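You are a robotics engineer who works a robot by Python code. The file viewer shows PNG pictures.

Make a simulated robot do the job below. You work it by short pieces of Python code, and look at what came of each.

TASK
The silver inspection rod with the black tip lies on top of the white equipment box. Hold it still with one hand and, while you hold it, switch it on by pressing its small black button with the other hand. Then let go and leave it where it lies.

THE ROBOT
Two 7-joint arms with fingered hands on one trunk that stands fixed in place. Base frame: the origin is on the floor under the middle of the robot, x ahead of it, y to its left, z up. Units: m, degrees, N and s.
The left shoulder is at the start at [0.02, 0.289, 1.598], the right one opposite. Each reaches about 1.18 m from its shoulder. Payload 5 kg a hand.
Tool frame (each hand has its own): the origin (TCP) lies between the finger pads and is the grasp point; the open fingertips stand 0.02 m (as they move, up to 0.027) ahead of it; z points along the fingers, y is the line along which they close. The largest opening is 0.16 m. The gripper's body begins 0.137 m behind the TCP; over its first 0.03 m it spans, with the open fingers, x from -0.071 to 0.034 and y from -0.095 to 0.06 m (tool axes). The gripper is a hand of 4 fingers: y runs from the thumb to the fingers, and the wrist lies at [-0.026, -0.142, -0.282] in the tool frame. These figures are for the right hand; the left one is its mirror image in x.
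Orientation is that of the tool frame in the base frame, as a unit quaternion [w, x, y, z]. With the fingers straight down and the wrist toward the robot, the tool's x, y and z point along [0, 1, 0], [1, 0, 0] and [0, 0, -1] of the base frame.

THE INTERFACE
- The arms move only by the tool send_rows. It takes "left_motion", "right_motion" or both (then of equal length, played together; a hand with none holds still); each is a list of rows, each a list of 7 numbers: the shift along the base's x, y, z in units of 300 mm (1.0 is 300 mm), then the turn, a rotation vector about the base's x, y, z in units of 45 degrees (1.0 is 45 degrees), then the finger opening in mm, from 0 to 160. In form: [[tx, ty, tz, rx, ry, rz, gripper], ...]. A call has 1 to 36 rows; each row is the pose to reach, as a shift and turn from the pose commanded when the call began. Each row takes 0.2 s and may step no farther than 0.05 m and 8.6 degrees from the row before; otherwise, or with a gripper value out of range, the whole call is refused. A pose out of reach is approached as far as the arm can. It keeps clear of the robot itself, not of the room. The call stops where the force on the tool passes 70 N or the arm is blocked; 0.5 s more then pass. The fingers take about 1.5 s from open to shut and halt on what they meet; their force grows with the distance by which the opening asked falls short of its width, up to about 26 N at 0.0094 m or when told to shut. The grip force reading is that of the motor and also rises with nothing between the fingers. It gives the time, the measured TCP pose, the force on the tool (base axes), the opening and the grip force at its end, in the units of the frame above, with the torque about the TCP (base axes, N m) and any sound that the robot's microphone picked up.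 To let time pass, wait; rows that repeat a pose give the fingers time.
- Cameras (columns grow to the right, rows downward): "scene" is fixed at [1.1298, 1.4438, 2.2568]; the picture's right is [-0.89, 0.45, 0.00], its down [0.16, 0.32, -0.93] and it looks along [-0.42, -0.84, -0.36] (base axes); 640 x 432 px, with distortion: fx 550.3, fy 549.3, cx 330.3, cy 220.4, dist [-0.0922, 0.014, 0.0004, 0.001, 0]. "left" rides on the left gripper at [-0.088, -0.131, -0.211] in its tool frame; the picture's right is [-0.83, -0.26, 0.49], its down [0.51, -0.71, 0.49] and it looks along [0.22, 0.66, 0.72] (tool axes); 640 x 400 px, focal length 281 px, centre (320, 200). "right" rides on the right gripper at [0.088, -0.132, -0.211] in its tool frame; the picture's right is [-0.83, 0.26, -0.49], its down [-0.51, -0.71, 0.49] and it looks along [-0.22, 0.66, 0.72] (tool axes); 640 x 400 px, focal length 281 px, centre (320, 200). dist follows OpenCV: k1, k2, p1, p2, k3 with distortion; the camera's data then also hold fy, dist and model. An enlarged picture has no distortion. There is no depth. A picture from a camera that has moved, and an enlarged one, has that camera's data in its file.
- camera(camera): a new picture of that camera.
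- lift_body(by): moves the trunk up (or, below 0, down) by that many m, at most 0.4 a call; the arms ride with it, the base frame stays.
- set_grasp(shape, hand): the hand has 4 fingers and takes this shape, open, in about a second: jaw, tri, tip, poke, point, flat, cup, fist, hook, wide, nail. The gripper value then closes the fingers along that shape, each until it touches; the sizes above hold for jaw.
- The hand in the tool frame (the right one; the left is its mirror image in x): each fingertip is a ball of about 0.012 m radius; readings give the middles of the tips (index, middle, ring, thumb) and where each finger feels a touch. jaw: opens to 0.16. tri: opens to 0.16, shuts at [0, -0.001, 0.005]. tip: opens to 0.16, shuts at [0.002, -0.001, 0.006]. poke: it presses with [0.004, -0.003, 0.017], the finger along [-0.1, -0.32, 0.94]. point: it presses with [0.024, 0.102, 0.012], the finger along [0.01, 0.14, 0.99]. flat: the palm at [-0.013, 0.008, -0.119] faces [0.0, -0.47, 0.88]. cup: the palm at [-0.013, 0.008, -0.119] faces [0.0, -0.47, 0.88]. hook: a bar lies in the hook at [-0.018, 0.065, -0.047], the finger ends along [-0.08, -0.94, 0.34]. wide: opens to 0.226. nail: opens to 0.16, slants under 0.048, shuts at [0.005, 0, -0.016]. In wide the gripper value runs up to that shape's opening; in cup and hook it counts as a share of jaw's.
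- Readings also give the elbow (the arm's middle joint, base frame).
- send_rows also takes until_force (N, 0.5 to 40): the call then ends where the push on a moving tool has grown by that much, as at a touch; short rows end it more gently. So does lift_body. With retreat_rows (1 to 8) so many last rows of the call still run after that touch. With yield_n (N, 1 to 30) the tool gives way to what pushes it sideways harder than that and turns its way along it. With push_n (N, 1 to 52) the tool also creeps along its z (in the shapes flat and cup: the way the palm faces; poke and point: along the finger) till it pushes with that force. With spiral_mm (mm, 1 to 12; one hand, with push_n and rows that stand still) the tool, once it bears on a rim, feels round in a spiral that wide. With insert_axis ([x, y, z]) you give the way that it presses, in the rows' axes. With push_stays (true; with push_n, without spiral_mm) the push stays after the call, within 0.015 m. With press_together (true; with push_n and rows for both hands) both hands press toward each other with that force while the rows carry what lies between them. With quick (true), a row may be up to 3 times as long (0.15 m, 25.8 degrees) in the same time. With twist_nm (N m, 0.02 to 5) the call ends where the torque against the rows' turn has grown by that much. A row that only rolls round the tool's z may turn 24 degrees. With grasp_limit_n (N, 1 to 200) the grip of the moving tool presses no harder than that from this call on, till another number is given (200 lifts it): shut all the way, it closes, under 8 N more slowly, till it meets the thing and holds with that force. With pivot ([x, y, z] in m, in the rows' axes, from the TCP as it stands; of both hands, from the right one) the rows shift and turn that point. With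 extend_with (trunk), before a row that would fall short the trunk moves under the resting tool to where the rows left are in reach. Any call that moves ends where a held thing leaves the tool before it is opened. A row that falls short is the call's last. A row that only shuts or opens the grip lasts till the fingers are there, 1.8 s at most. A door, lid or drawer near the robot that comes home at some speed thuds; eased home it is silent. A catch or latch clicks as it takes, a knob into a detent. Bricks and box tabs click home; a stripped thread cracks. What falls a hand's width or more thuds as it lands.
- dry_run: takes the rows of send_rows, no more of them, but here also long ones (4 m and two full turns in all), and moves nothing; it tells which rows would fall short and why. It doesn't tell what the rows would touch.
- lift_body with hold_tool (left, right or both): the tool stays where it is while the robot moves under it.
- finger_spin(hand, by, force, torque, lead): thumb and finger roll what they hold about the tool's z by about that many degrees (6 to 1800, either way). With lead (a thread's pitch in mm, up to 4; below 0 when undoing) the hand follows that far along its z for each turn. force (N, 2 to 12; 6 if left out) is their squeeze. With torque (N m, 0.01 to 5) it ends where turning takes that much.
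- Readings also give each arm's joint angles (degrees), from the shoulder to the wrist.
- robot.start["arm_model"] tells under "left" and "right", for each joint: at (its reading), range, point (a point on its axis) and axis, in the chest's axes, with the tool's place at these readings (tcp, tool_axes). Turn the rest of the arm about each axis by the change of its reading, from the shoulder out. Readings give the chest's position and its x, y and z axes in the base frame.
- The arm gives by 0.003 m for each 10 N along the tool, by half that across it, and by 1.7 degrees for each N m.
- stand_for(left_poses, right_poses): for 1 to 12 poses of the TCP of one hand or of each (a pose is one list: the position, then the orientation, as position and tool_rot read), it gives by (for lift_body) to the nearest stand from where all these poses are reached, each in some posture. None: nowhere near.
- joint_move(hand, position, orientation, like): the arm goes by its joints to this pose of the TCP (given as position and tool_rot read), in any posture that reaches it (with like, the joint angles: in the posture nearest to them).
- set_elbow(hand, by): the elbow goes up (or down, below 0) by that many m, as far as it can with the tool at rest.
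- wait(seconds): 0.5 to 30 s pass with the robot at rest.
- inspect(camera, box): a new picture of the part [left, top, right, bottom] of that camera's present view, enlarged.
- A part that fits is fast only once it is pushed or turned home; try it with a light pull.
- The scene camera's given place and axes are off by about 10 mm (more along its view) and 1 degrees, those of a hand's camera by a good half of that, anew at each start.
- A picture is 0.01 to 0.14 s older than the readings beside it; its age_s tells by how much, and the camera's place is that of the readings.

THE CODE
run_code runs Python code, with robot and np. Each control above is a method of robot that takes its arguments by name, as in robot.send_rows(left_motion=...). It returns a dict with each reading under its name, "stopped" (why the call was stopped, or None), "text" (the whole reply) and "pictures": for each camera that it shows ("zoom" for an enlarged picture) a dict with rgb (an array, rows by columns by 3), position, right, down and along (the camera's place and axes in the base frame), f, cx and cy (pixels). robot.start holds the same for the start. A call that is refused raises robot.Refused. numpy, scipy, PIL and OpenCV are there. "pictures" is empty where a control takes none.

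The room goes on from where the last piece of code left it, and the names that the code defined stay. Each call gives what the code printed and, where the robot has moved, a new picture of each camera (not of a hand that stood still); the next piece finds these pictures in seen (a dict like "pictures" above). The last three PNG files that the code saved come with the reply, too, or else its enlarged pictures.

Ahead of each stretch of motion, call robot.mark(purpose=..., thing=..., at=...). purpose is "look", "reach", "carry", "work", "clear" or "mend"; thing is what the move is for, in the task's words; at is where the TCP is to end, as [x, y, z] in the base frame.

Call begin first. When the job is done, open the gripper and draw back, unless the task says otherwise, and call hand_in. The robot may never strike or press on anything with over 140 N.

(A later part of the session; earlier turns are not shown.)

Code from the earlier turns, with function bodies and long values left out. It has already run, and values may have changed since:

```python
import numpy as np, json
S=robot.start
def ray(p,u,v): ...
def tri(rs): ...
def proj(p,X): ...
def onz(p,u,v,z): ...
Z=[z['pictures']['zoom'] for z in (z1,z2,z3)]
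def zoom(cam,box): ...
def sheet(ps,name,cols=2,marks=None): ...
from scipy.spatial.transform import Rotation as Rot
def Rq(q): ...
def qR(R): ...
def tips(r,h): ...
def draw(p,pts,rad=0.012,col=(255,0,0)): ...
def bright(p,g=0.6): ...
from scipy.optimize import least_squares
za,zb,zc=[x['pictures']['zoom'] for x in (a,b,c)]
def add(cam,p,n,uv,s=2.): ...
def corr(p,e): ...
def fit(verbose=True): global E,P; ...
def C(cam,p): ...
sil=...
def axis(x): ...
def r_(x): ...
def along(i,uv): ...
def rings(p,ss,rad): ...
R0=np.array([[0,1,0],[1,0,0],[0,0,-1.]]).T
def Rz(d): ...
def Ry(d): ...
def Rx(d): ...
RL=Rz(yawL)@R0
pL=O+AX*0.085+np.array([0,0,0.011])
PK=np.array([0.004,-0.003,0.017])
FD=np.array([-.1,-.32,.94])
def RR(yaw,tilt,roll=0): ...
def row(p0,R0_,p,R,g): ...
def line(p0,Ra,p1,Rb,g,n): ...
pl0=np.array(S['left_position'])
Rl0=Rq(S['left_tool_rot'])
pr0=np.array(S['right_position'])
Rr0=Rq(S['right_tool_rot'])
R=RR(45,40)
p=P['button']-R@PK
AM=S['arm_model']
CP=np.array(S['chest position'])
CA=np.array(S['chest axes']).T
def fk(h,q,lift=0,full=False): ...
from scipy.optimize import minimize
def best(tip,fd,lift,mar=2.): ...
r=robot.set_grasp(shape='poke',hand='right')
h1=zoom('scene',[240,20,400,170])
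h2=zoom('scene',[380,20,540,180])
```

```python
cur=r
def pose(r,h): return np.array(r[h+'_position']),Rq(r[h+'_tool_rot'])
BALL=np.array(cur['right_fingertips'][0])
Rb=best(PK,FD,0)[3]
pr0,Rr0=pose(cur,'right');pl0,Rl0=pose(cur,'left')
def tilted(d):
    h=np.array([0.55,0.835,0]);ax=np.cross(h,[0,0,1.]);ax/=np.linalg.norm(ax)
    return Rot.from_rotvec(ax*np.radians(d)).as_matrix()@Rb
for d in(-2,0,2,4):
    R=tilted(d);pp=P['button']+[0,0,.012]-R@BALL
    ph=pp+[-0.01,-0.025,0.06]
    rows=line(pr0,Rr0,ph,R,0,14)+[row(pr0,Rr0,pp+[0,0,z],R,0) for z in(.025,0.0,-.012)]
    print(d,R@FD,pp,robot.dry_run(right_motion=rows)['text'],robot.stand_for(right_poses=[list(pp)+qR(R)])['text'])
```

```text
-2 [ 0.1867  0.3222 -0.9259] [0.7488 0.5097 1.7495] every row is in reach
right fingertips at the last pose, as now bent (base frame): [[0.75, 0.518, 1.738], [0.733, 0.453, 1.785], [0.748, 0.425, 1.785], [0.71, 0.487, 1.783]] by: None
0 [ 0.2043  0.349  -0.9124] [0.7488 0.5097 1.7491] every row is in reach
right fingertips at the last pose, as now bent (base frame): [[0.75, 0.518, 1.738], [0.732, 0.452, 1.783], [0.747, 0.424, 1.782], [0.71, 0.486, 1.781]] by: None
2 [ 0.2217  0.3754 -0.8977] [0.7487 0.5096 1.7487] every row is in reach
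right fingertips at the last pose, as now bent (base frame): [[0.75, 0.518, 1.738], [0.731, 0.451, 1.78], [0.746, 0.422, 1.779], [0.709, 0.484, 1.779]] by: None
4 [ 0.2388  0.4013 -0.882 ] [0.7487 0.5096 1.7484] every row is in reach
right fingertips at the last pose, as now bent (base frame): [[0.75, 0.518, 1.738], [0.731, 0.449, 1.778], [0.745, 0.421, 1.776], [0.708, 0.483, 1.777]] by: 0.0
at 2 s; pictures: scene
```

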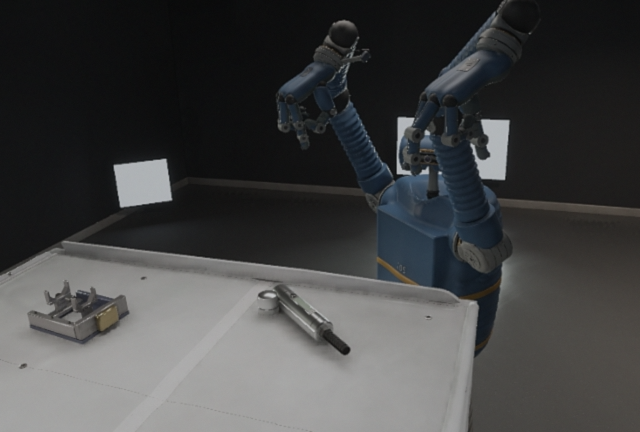

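```python
RRt=tilted(3)
def curve(p0,Ra,p1,Rb_,ctrl,g0,g1,n):
    rv=Rot.from_matrix(Rb_@Ra.T).as_rotvec();rows=[]
    for u in np.linspace(0,1,n+1)[1:]:
        t=0.5*u+0.5*(3*u*u-2*u**3)
        p=(1-t)**2*p0+2*t*(1-t)*ctrl+t*t*p1
        rows.append([float(x) for x in row(p0,Ra,p,Rot.from_rotvec(rv*t).as_matrix()@Ra,g0+(g1-g0)*t)])
    return rows
pp=P['button']+[0,0,.012]-RRt@BALL
phR=pp+[-0.012,-0.035,0.06];phL=pL+[0,0,0.06]
Lr=curve(pl0,Rl0,phL,RL,phL+[-.06,-.01,.11],158,90,16)
Rr=curve(pr0,Rr0,phR,RRt,phR+[-.08,-.16,.09],0,0,16)
d=robot.dry_run(left_motion=Lr,right_motion=Rr);print(d['text'])
if 'every row is in reach' in d['text']:
    robot.mark(purpose='reach',thing='silver inspection rod',at=[float(x) for x in phL])
    cur=robot.send_rows(left_motion=Lr,right_motion=Rr);print(cur['text']);print(phL,phR)
```

```text
every row is in reach
left fingertips at the last pose, as now bent (base frame): [[0.835, 0.593, 1.779], [0.834, 0.623, 1.778], [0.728, 0.645, 1.87], [0.65, 0.595, 1.781]]
right fingertips at the last pose, as now bent (base frame): [[0.738, 0.483, 1.81], [0.719, 0.415, 1.851], [0.733, 0.387, 1.85], [0.696, 0.449, 1.85]]
time: 7.3
left_position: [0.7429, 0.6015, 1.7822]
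left_tool_rot: [0.001, 0.68, 0.733, 0.004]
left_force: [0.3, -0.5, 0.5]
left_wrist_torque: [0.04, -0.02, 0.02]
left_finger_gap: 0.0898
left_grip_force: 0.1
left_shape: tri
left_fingertips: [[-0.0157, 0.057, 0.0068], [0.016, 0.0567, 0.0058], [0.0454, -0.0106, -0.0874], [0.0006, -0.0579, 0.0048]]
left_joint angles: [132.5, -1.9, -85.3, 53.0, -98.3, 86.9, 132.4]
left_elbow: [0.352, 0.3092, 1.8972]
right_position: [0.7359, 0.4739, 1.8106]
right_tool_rot: [0.046, 0.345, 0.851, 0.392]
right_force: [0.0, 0.1, 0.0]
right_wrist_torque: [-0.03, 0.02, 0.0]
right_finger_gap: 0.0
right_grip_force: 0.0
right_shape: poke
right_fingertips: [[0.0053, 0.0009, 0.0055], [-0.0159, -0.0061, -0.073], [-0.0439, -0.0112, -0.0871], [0.0103, -0.0058, -0.0642]]
right_joint angles: [122.4, -12.3, 84.9, 54.8, 76.1, 22.3, -122.5]
right_elbow: [0.3844, -0.161, 1.8259]
left joints allow a turn about the tool's z of: [30.0, -30.0]
right joints allow a turn about the tool's z of: [20.0, 0.0]
trunk travel left (down, up): [-0.6, 0.09]
chest position: [0.0126, 0.0059, 1.5975]
chest axes: [[1.0, 0.0, -0.008], [0.0, 1.0, -0.0041], [0.008, 0.0041, 1.0]]
[0.7451 0.6048 1.7824] [0.7367 0.4746 1.8086]
at 7 s; pictures: scene, right, left
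```

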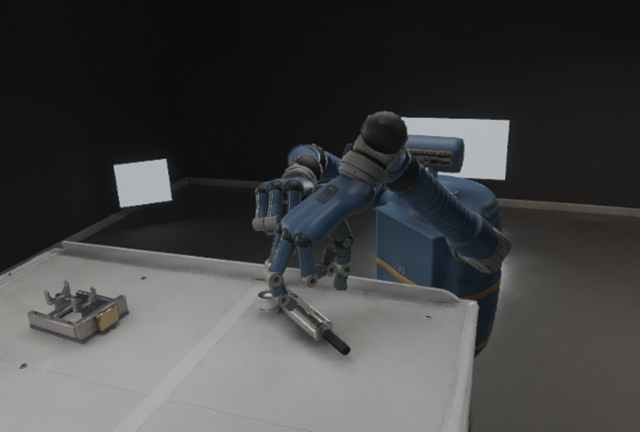

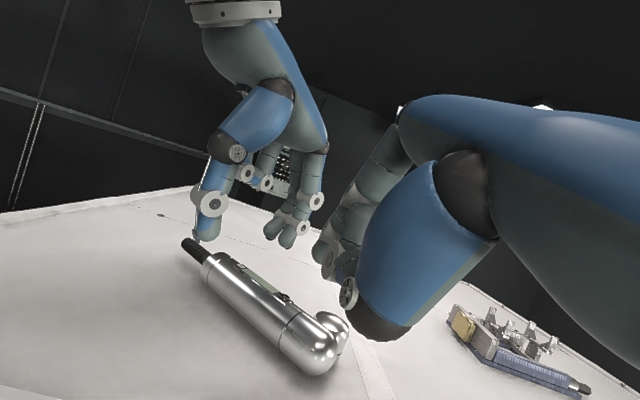

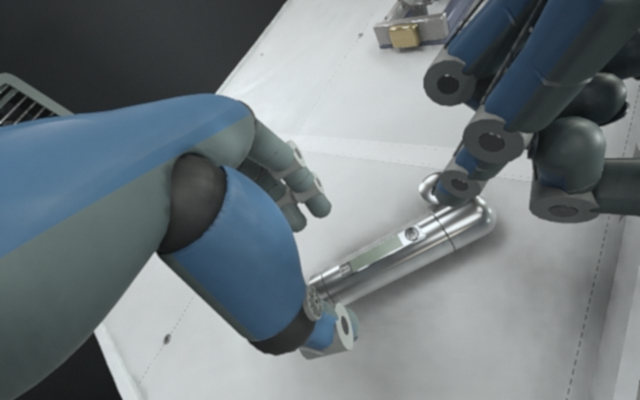

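```python
D=[zoom('right',[215,250,322,317]),zoom('left',[330,215,437,282]),zoom('right',[170,170,340,276]),zoom('left',[270,160,500,304]),zoom('right',[440,290,600,390]),zoom('left',[130,300,237,367])]
cams=['right','left','right','left','right','left']
Dc=[C(c_,p) for c_,p in zip(cams,D)]
pts=[P[k] for k in('button','d1','d2','label')]
sheet([draw(p,pts,0.001) for p in Dc[:2]],'d0.png')
sheet([draw(p,list(tips(cur,'left'))+[tips(cur,'right')[0]]) for p in Dc[2:4]],'d1.png')
sheet([draw(p,list(P.values()),0.002) for p in Dc[4:]],'d2.png')
```

```text
at 7 s; pictures: d0.png, d1.png, d2.png
```

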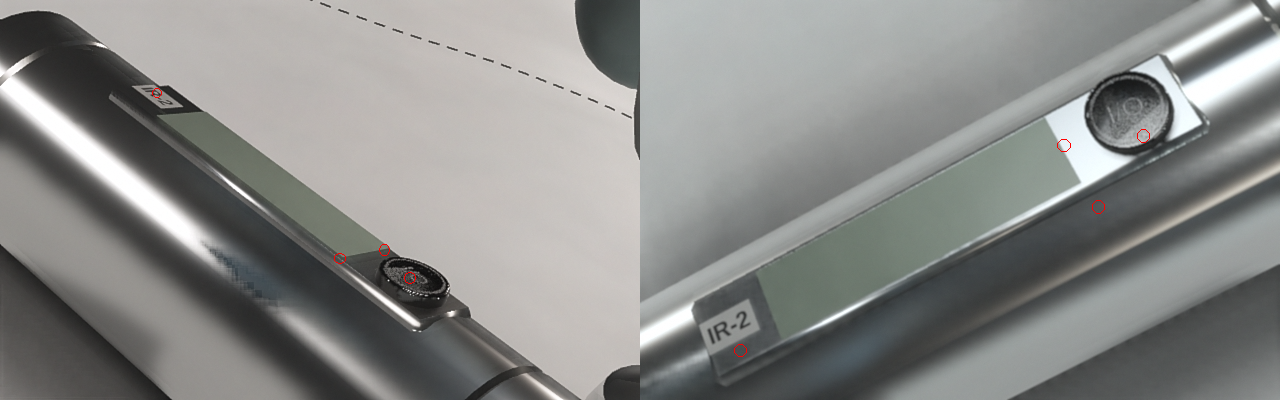

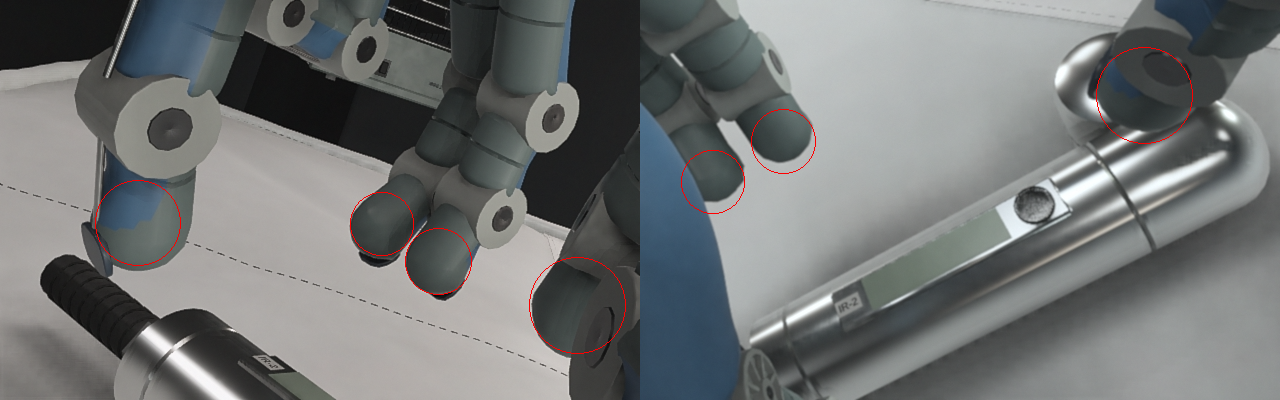

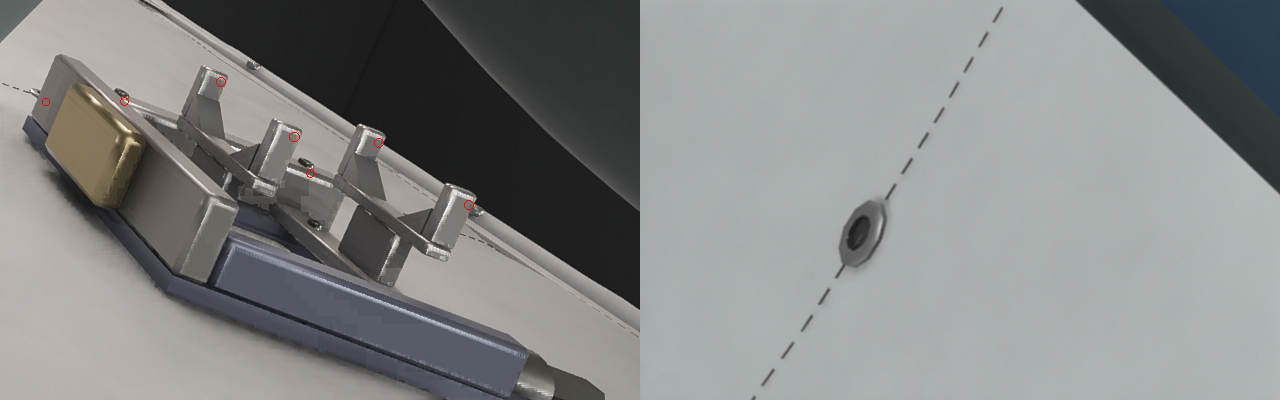

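```python
for n,uv in {'button':(415,276),'d1':(391,251),'d2':(342,259),'label':(157,98),'d3':(201,112),'d4':(158,115)}.items(): add('right',D[0],n,uv,3)
for n,uv in {'button':(490,112),'d1':(405,118),'d2':(441,182),'label':(90,327),'d3':(116,271),'d4':(143,336)}.items(): add('left',D[1],n,uv,3)
tl=tips(cur,'left');tr=tips(cur,'right')
add('right',D[2],tl[0],(438,262),3);add('right',D[2],tl[1],(383,224),3);add('right',D[2],tl[3],(143,226),5)
add('left',D[3],tl[0],(141,131),3);add('left',D[3],tl[1],(72,170),3);add('left',D[3],tr[0],(503,86),5)
for n,uv in {'p3':(214,69),'p4':(286,122),'p1':(370,128),'p2':(460,187),'s3':(122,93),'s1':(306,162)}.items(): add('right',D[4],n,uv,2.5)
fit()
Zc=[C(c_,p) for c_,p in zip(['scene','right','left'],Z)]+[C(c_,p) for c_,p in zip(cams,D)]
sil2=sil+[(3,(0,242)),(3,(165,398)),(3,(130,65)),(3,(540,365)),(4,(0,302)),(4,(560,5)),(4,(385,395)),(6,(520,255)),(6,(250,372)),(6,(440,143))]
sil_old=sil;sil=sil2
s=least_squares(r_,[.75,1.71,-.07,.024],loss='soft_l1',f_scale=.0005);print(s.x,np.array(r_(s.x)))
O,AX=axis(s.x);RAD=s.x[3]
```

```text
[[ 0.0056 -0.0061 -0.0079  0.0124 -0.0026  0.0283]
 [-0.0081  0.0092 -0.0022  0.0119  0.0103 -0.0019]
 [-0.0038  0.0034  0.0045  0.0005 -0.0027 -0.0134]]
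rms 0.5782931021455487 [('scene', 'tip', array([-1.5, -2.1]))]
button [0.7537 0.5204 1.7357] [0.0009 0.0008 0.0009]
d1 [0.7595 0.533  1.7335] [0.001  0.0008 0.0009]
d2 [0.7467 0.532  1.7334] [0.0009 0.0008 0.0009]
d3 [0.7553 0.5899 1.7329] [0.0012 0.0011 0.0013]
d4 [0.7421 0.5881 1.7334] [0.0011 0.0011 0.0012]
e1 [1.005  0.1689 1.6843] [0.0017 0.0013 0.0018]
e2 [1.2751 0.4387 1.6825] [0.0021 0.0016 0.002 ]
e3 [0.5149 0.657  1.6833] [0.0012 0.0013 0.0012]
label [0.7479 0.5969 1.7329] [0.001  0.0009 0.001 ]
p1 [1.2147 0.3002 1.7612] [0.002  0.0013 0.0017]
p2 [1.1753 0.2679 1.7615] [0.002  0.0013 0.0017]
p3 [1.1645 0.3624 1.7608] [0.0019 0.0013 0.0016]
p4 [1.1251 0.3302 1.7613] [0.0018 0.0012 0.0015]
s1 [1.243  0.3168 1.7269] [0.0021 0.0014 0.0018]
s3 [1.1804 0.3946 1.7265] [0.0019 0.0013 0.0016]
[ 0.7541  1.7104 -0.0809  0.0222] [-0.0003 -0.0002 -0.0003 -0.0005 -0.     -0.0007 -0.0017  0.0031  0.0001
  0.0007  0.0006 -0.0003  0.0004 -0.0005  0.0006 -0.0001 -0.0004  0.0005
  0.0016 -0.0033  0.0013]
at 7 s; pictures: none, as the robot has not moved
```

```python
RL=Rz(4.4)@R0
pL=O+AX*0.083+[0,0,0.0065]
p0,Ra=pose(cur,'left')
rows=curve(p0,Ra,pL,RL,(p0+pL)/2+[.002,0,0],90,66,6)
robot.mark(purpose='reach',thing='silver inspection rod',at=[float(x) for x in pL])
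cur=robot.send_rows(left_motion=rows)
print(pL,cur['stopped'],{k:v for k,v in cur.items() if k.startswith('left')})
p1,_=pose(cur,'left')
if cur['stopped'] is None and np.linalg.norm(p1-pL)<0.004 and np.linalg.norm(cur['left_force'])<4:
    cur=robot.send_rows(left_motion=[[0,0,0,0,0,0,0]],grasp_limit_n=12)
    print(cur['text'])
```

```text
[0.7473 0.6027 1.7169] None {'left_position': [0.7468, 0.6022, 1.7197], 'left_tool_rot': [0.001, 0.68, 0.733, -0.002], 'left_force': [0.0, -0.1, -1.1], 'left_wrist_torque': [0.01, 0.05, -0.01], 'left_finger_gap': 0.0649, 'left_grip_force': 0.1, 'left_shape': 'tri', 'left_fingertips': [[-0.0147, 0.0449, 0.0054], [0.015, 0.0453, 0.0057], [0.0454, -0.0106, -0.0874], [0.0001, -0.0454, 0.0041]], 'left_joint angles': [129.6, -5.0, -83.4, 62.5, -96.5, 83.3, 126.5], 'left_elbow': [0.3638, 0.2859, 1.879], "left joints allow a turn about the tool's z of": [40.0, 0.0]}
time: 12.0
left_position: [0.747, 0.6025, 1.7196]
left_tool_rot: [0.0, 0.68, 0.733, -0.003]
left_force: [0.8, 0.8, 0.1]
left_mean force: [0.06, 0.07, 0.17]
left_wrist_torque: [0.02, 0.02, -0.01]
left_finger_gap: 0.0374
left_grip_force: 11.9
left_shape: tri
left_fingertips: [[-0.0151, 0.0321, 0.0064], [0.0154, 0.031, 0.0071], [0.0449, -0.01, -0.0992], [-0.0006, -0.0325, 0.0049]]
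left_touch: [[-0.0148, 0.0221, 0.0074], [0.0146, 0.0213, 0.0068], -, [0.0, -0.0215, 0.0068]]
left_joint angles: [129.6, -5.0, -83.4, 62.4, -96.5, 83.4, 126.5]
left_elbow: [0.3687, 0.2861, 1.8823]
right_position: [0.7358, 0.4742, 1.8094]
right_tool_rot: [0.045, 0.346, 0.852, 0.391]
right_force: [-0.2, -0.1, 0.2]
right_mean force: [-0.1, -0.17, -0.13]
right_wrist_torque: [0.03, -0.02, 0.0]
right_finger_gap: 0.0
right_grip_force: 0.0
right_shape: poke
right_fingertips: [[0.0053, 0.0009, 0.0055], [-0.0159, -0.0061, -0.073], [-0.0439, -0.0112, -0.0871], [0.0103, -0.0058, -0.0642]]
right_joint angles: [122.4, -12.3, 84.9, 54.7, 76.1, 22.3, -122.5]
right_elbow: [0.3829, -0.1617, 1.8275]
left joints allow a turn about the tool's z of: [40.0, 0.0]
trunk travel left (down, up): [-0.6, 0.09]
chest position: [0.0138, 0.0065, 1.5968]
chest axes: [[1.0, 0.0, -0.0085], [0.0, 1.0, -0.0043], [0.0085, 0.0043, 1.0]]
at 12 s; pictures: scene, left
```

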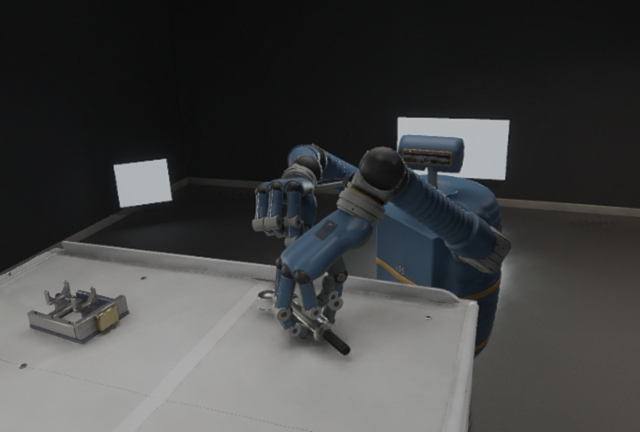

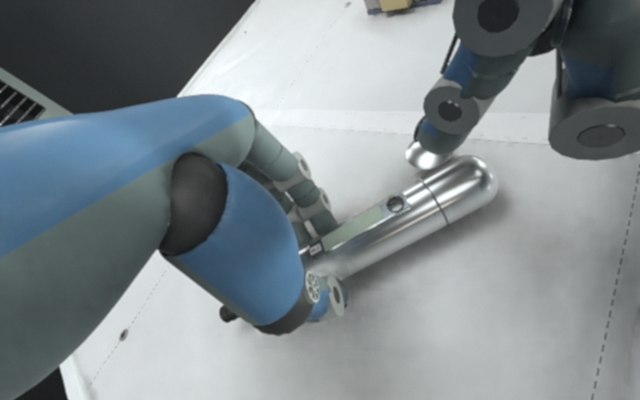

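```python
G=[zoom('right',[215,250,322,317]),zoom('left',[320,185,427,252]),zoom('right',[170,200,370,380]),zoom('left',[300,110,510,290])]
Gc=[C(c_,p) for c_,p in zip(['right','left']*2,G)]
pts=[P[k] for k in('button','d1','d2','d3','d4','label')]
sheet([draw(p,pts,0.001) for p in Gc[:2]]+[draw(p,[tips(cur,'right')[0]]+list(tips(cur,'left')[[0,1,3]])) for p in Gc[2:]],'g0.png')
print([proj(p,P['button']) for p in Gc[:2]])
```

```text
[(np.float64(421.464996123796), np.float64(282.02972806571665)), (np.float64(443.10437985399057), np.float64(116.8155563959753))]
at 12 s; pictures: g0.png
```

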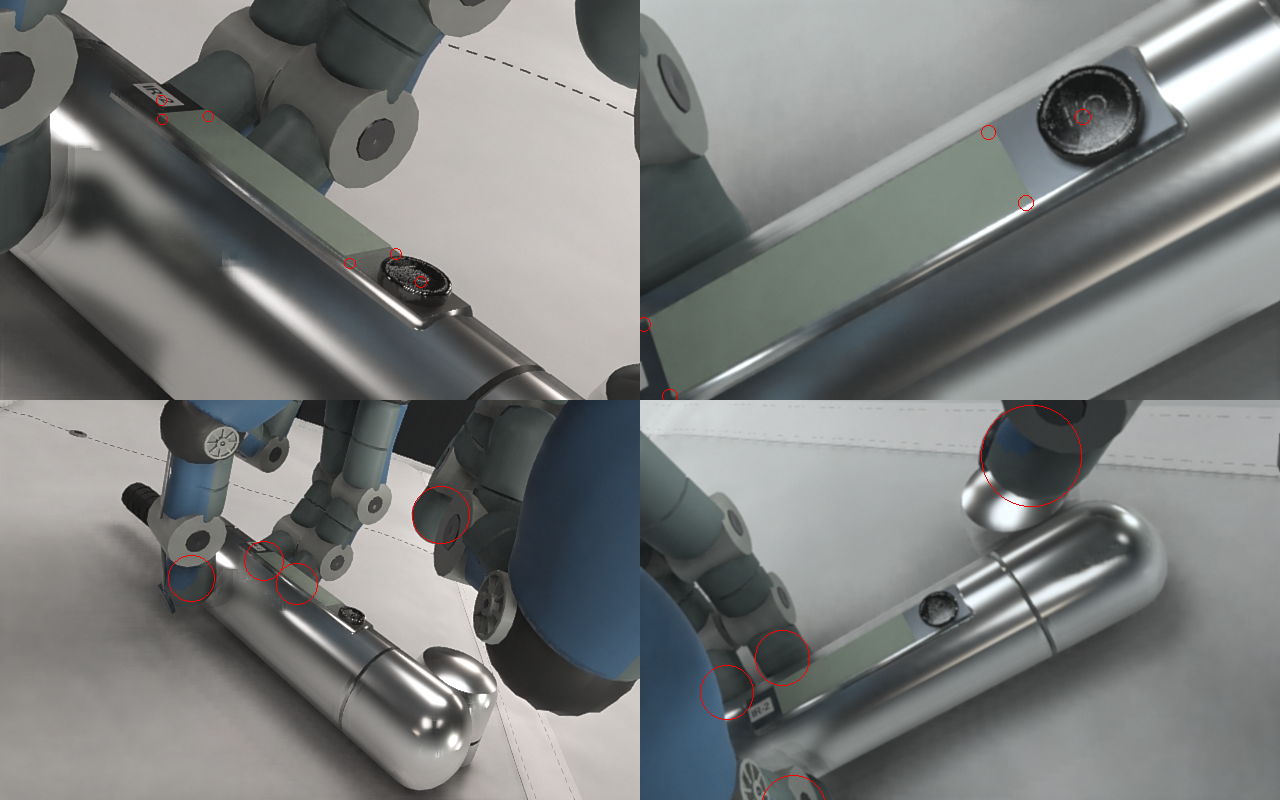

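```python
BT,res_=tri([ray(Gc[0],416,276),ray(Gc[1],450,112)]);print(BT,res_)
BT=(BT+P['button'])/2
BALL=np.array(cur['right_fingertips'][0])
p0,Ra=pose(cur,'right')
pH=BT+[0,0,.024]-Ra@BALL
rows=curve(p0,Ra,pH,Ra,pH+[0,0,.03],0,0,6)
d=robot.dry_run(right_motion=rows+[row(p0,Ra,pH-[0,0,.022],Ra,0)]);print(d['text'])
if 'every row is in reach' in d['text']:
    robot.mark(purpose='reach',thing='small black button',at=[float(x) for x in pH])
    cur=robot.send_rows(right_motion=rows);print(cur['text'])
    print('ball-button',tips(cur,'right')[0]-BT)
    H=[zoom('right',[270,215,377,282]),zoom('left',[350,150,457,217])]
    Hc=[C(c_,p) for c_,p in zip(['right','left'],H)]
    sheet([draw(draw(p,[BT],0.001),[tips(cur,'right')[0]]) for p in Hc],'h0.png')
```

```text
[0.7518 0.5197 1.7377] [0.0008, 0.0008]
every row is in reach
right fingertips at the last pose, as now bent (base frame): [[0.752, 0.518, 1.739], [0.736, 0.451, 1.784], [0.751, 0.423, 1.784], [0.719, 0.475, 1.782]]
time: 14.7
left_position: [0.7469, 0.6025, 1.7196]
left_tool_rot: [0.0, 0.68, 0.733, -0.003]
left_force: [-0.1, -0.2, -0.2]
left_wrist_torque: [-0.02, 0.01, -0.01]
left_finger_gap: 0.0374
left_grip_force: 12.3
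left_shape: tri
left_fingertips: [[-0.0141, 0.0308, 0.0066], [0.0154, 0.031, 0.0071], [0.0453, -0.0074, -0.1032], [-0.0013, -0.0337, 0.005]]
left_touch: [[-0.0151, 0.0224, 0.0069], [0.0153, 0.0207, 0.0062], -, [-0.0006, -0.0233, 0.0067]]
left_joint angles: [129.6, -5.0, -83.4, 62.4, -96.5, 83.4, 126.5]
left_elbow: [0.3682, 0.285, 1.8803]
right_position: [0.7543, 0.5096, 1.7613]
right_tool_rot: [0.044, 0.344, 0.852, 0.391]
right_force: [0.5, 0.2, 0.0]
right_wrist_torque: [0.02, -0.04, -0.02]
right_finger_gap: 0.0
right_grip_force: 0.1
right_shape: poke
right_fingertips: [[0.0053, 0.0009, 0.0055], [-0.0159, -0.0061, -0.073], [-0.0439, -0.0112, -0.0871], [0.0103, -0.0058, -0.0642]]
right_joint angles: [118.4, -17.9, 83.1, 47.6, 76.1, 19.5, -124.6]
right_elbow: [0.3869, -0.1182, 1.7928]
right joints allow a turn about the tool's z of: [20.0, 0.0]
trunk travel left (down, up): [-0.6, 0.09]
chest position: [0.0138, 0.0069, 1.5968]
chest axes: [[1.0, 0.0, -0.0085], [0.0, 1.0, -0.0046], [0.0085, 0.0046, 1.0]]
ball-button [-0.0001 -0.0033  0.0225]
at 15 s; pictures: scene, right, h0.png
```

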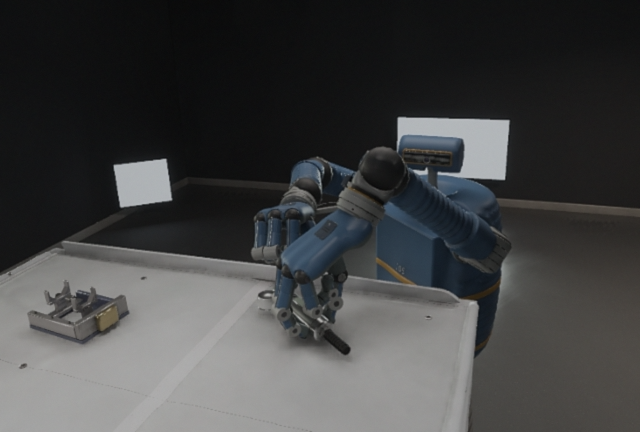

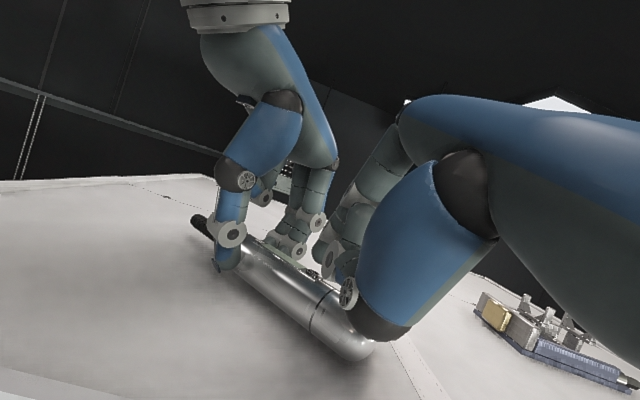

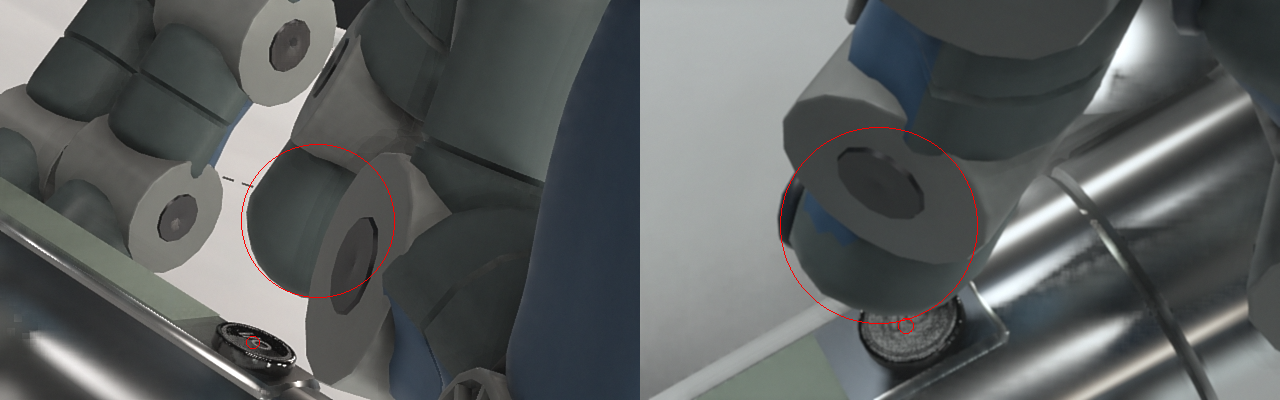

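```python
p0,Ra=pose(cur,'right')
dz=[.003,.006,.008,.0095,.011,.0125,.014,.0155,.017,.0185,.020,.0215]
rows=[[0,min(1,(i+1)/3)*.0028/.3,-z/.3,0,0,0,0] for i,z in enumerate(dz)]
robot.mark(purpose='work',thing='small black button',at=[float(x) for x in p0+[0,.0028,-.014]])
cur=robot.send_rows(right_motion=rows,until_force=6);print(cur['text'])
print('ball-button',tips(cur,'right')[0]-BT)
H=[zoom('right',[260,225,367,292]),zoom('left',[300,165,440,253])]
sheet(H,'h1.png')
```

```text
time: 17.8
left_position: [0.7469, 0.6024, 1.7196]
left_tool_rot: [0.0, 0.68, 0.733, -0.003]
left_force: [0.1, 0.0, 0.3]
left_wrist_torque: [0.02, 0.03, 0.01]
left_finger_gap: 0.0374
left_grip_force: 12.1
left_shape: tri
left_fingertips: [[-0.0141, 0.0308, 0.0066], [0.0154, 0.031, 0.0071], [0.0453, -0.0074, -0.1032], [-0.0013, -0.0337, 0.005]]
left_touch: [[-0.0159, 0.0214, 0.0073], [0.0146, 0.0207, 0.0058], -, [-0.0008, -0.0231, 0.007]]
left_joint angles: [129.5, -5.0, -83.4, 62.3, -96.5, 83.4, 126.6]
left_elbow: [0.3679, 0.2849, 1.882]
right_position: [0.7532, 0.5143, 1.7466]
right_tool_rot: [0.044, 0.345, 0.852, 0.391]
right_force: [0.3, -0.1, 3.2]
right_wrist_torque: [0.02, 0.02, -0.01]
right_finger_gap: 0.0
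right_grip_force: 0.1
right_shape: poke
right_fingertips: [[0.0051, 0.0017, 0.0054], [-0.0159, -0.0061, -0.073], [-0.0439, -0.0112, -0.0871], [0.0103, -0.0058, -0.0642]]
right_touch: [[0.0032, -0.0063, 0.0115], -, -, -]
right_joint angles: [117.9, -18.1, 81.9, 48.4, 72.5, 18.7, -120.3]
right_elbow: [0.3866, -0.1176, 1.7897]
right joints allow a turn about the tool's z of: [20.0, 0.0]
trunk travel left (down, up): [-0.6, 0.09]
chest position: [0.0133, 0.0067, 1.5968]
chest axes: [[1.0, -0.0001, -0.0082], [0.0, 1.0, -0.0045], [0.0082, 0.0045, 1.0]]
heard: click
stopped in row 12 (right hand): the force on the tool changed by as much as was asked; the commanded pose now lies on the row's line, as far along as the tool got
ball-button [-0.0006  0.0016  0.0083]
at 18 s; pictures: scene, right, h1.png
```

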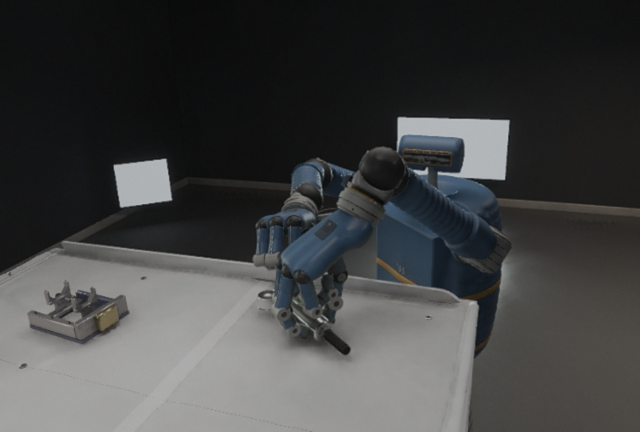

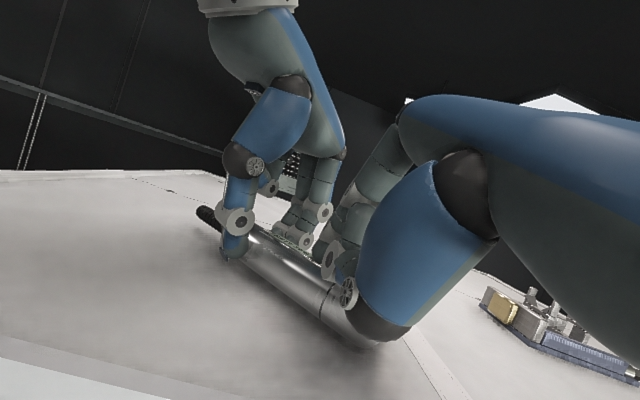

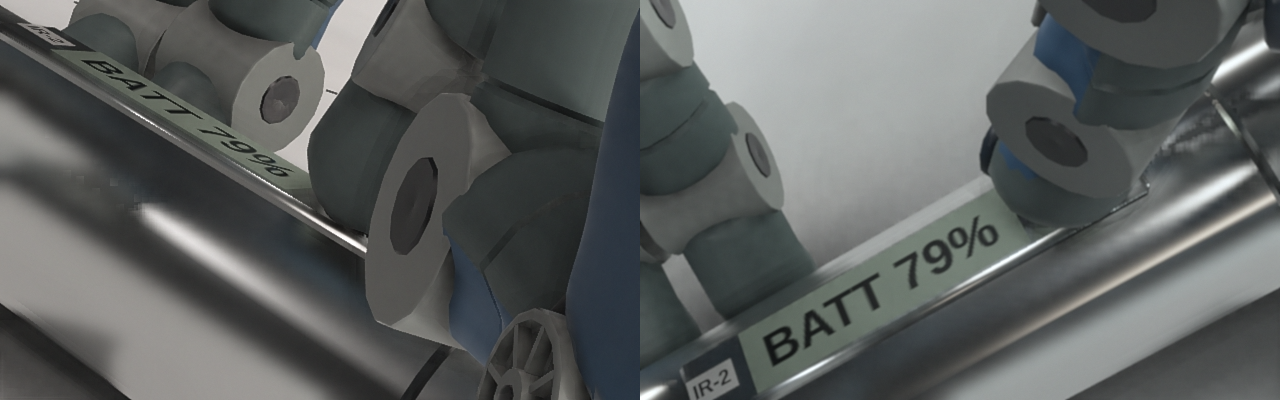

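```python
p0,Ra=pose(cur,'right')
pE=p0+[-.06,-.14,.11]
rows=[[0,0,.008/.3,0,0,0,0]]+[[a_+b_ for a_,b_ in zip(rw,[0,0,.008/.3,0,0,0,0])] for rw in curve(p0,Ra,pE-[0,0,.008],Ra,p0+[0,-.01,.07],0,0,7)]
robot.mark(purpose='clear',thing='small black button',at=[float(x) for x in pE])
cur=robot.send_rows(right_motion=rows);print(cur['text'])
H=[zoom('left',[300,165,440,253])]
```

```text
time: 19.9
left_position: [0.749, 0.6019, 1.7195]
left_tool_rot: [0.0, 0.68, 0.733, -0.003]
left_force: [0.0, -1.8, 1.1]
left_wrist_torque: [-0.01, 0.05, -0.03]
left_finger_gap: 0.0374
left_grip_force: 12.1
left_shape: tri
left_fingertips: [[-0.0141, 0.0308, 0.0066], [0.0154, 0.031, 0.0071], [0.0453, -0.0074, -0.1032], [-0.0013, -0.0337, 0.005]]
left_touch: [[-0.0152, 0.0205, 0.0069], [0.0149, 0.0207, 0.0077], -, [-0.0011, -0.023, 0.0066]]
left_joint angles: [129.4, -4.7, -83.3, 62.0, -96.4, 83.4, 126.6]
left_elbow: [0.3692, 0.2881, 1.8809]
right_position: [0.6945, 0.375, 1.8574]
right_tool_rot: [0.047, 0.347, 0.85, 0.394]
right_force: [0.5, 0.6, -0.6]
right_wrist_torque: [-0.06, 0.03, 0.02]
right_finger_gap: 0.0
right_grip_force: 0.1
right_shape: poke
right_fingertips: [[0.0054, 0.0008, 0.0051], [-0.0159, -0.0061, -0.073], [-0.0439, -0.0112, -0.0871], [0.0103, -0.0058, -0.0642]]
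right_joint angles: [128.2, 2.0, 85.5, 73.7, 71.6, 25.6, -113.3]
right_elbow: [0.3729, -0.2694, 1.8728]
right joints allow a turn about the tool's z of: [80.0, 0.0]
trunk travel left (down, up): [-0.6, 0.09]
chest position: [0.012, 0.0045, 1.5974]
chest axes: [[1.0, -0.0001, -0.0081], [0.0001, 1.0, -0.0029], [0.0081, 0.0029, 1.0]]
at 20 s; pictures: scene, right, 087_zoom.png
```

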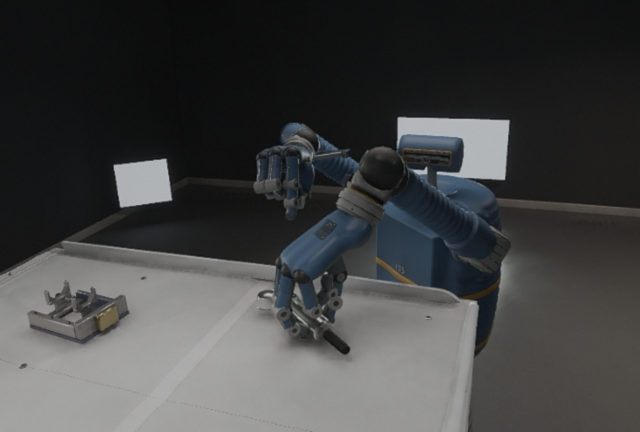

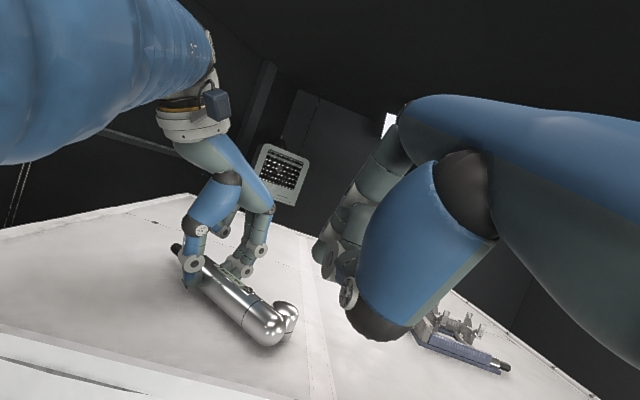

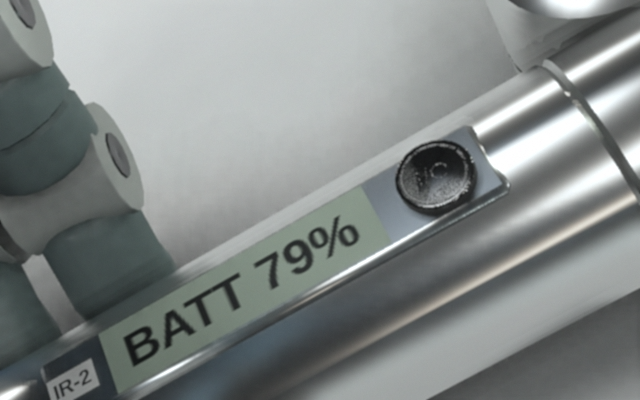

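```python
p0,Ra=pose(cur,'left')
pE=p0+[-.07,.02,.16]
robot.mark(purpose='clear',thing='silver inspection rod',at=[float(x) for x in pE])
rows=[[0,0,0,0,0,0,80]]+curve(p0,Ra,pE,Ra,p0+[0,0,.11],84,130,8)
cur=robot.send_rows(left_motion=rows);print(cur['text'])
K=[zoom('scene',[240,265,370,365]),zoom('scene',[255,275,325,325])]
sheet([Z[0],K[0],za,K[1]],'end.png')
```

```text
time: 24.1
left_position: [0.6777, 0.621, 1.8767]
left_tool_rot: [0.001, 0.68, 0.733, -0.002]
left_force: [0.1, -0.7, -0.1]
left_wrist_torque: [0.0, 0.02, -0.02]
left_finger_gap: 0.1317
left_grip_force: 0.1
left_shape: tri
left_fingertips: [[-0.0141, 0.077, 0.0069], [0.0146, 0.0763, 0.0055], [0.0453, -0.0108, -0.0873], [-0.0003, -0.0782, 0.0047]]
left_joint angles: [139.4, 4.5, -88.4, 41.4, -101.7, 95.6, 136.9]
left_elbow: [0.3102, 0.3587, 1.9339]
right_position: [0.6929, 0.3754, 1.8563]
right_tool_rot: [0.047, 0.346, 0.851, 0.392]
right_force: [0.5, -0.2, -0.4]
right_wrist_torque: [0.02, 0.01, 0.03]
right_finger_gap: 0.0
right_grip_force: 0.1
right_shape: poke
right_fingertips: [[0.0054, 0.0008, 0.0051], [-0.0159, -0.0061, -0.073], [-0.0439, -0.0112, -0.0871], [0.0103, -0.0058, -0.0642]]
right_joint angles: [128.2, 2.2, 85.6, 73.8, 72.3, 25.6, -114.0]
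right_elbow: [0.3723, -0.2729, 1.8719]
left joints allow a turn about the tool's z of: [10.0, -40.0]
trunk travel left (down, up): [-0.6, 0.09]
chest position: [0.012, 0.0057, 1.5976]
chest axes: [[1.0, 0.0, -0.0076], [-0.0001, 1.0, -0.0038], [0.0076, 0.0038, 1.0]]
at 24 s; pictures: scene, left, end.png
```

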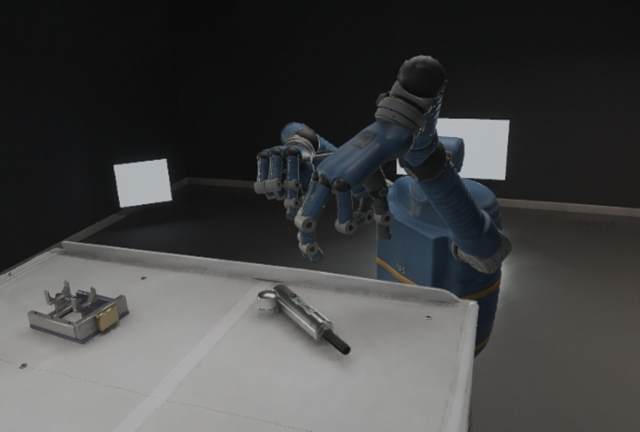

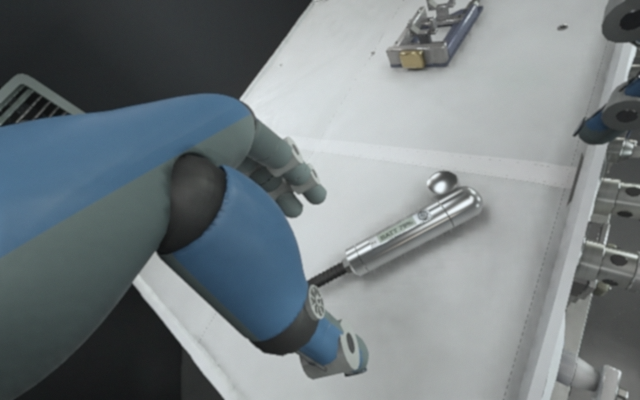

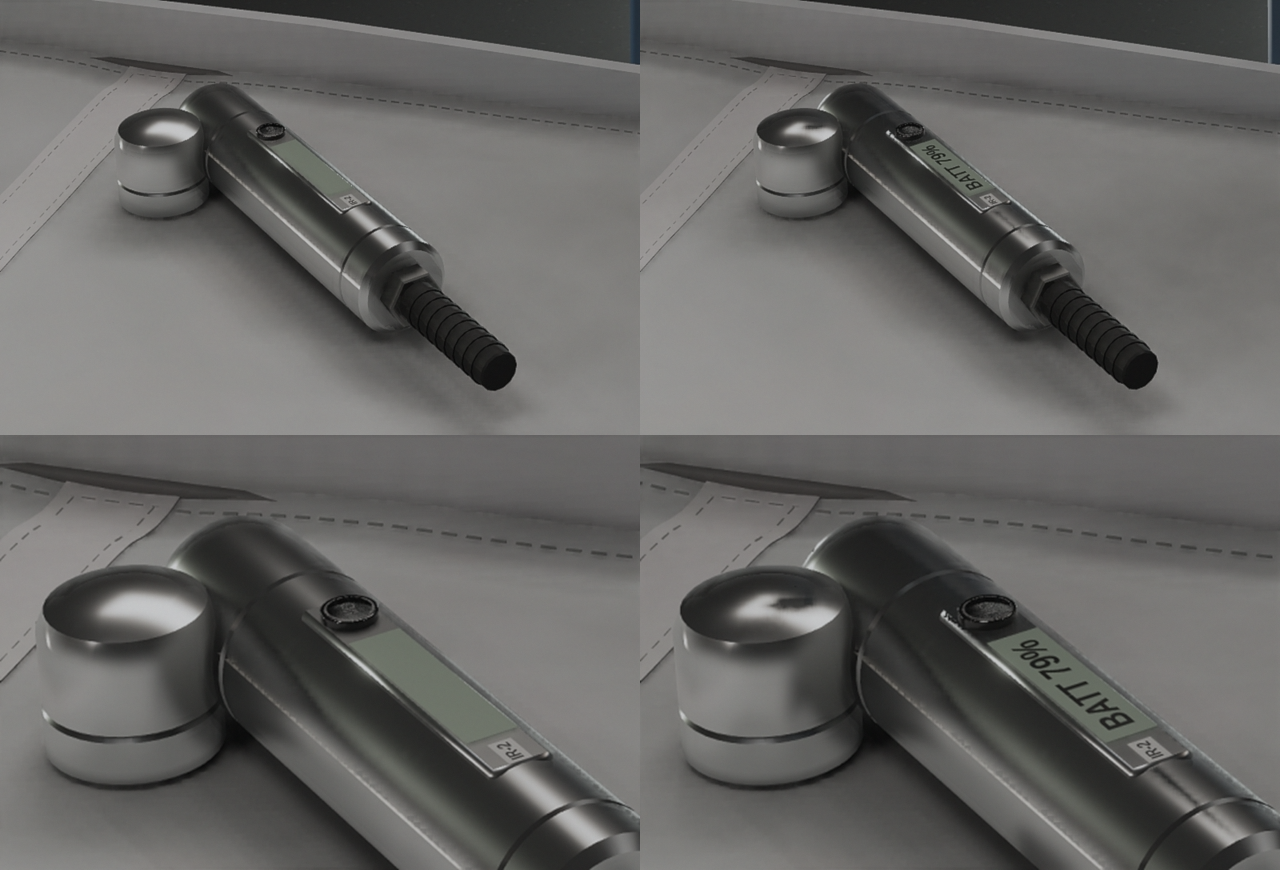

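Request:
hand_in()

```text
Handed in.
```

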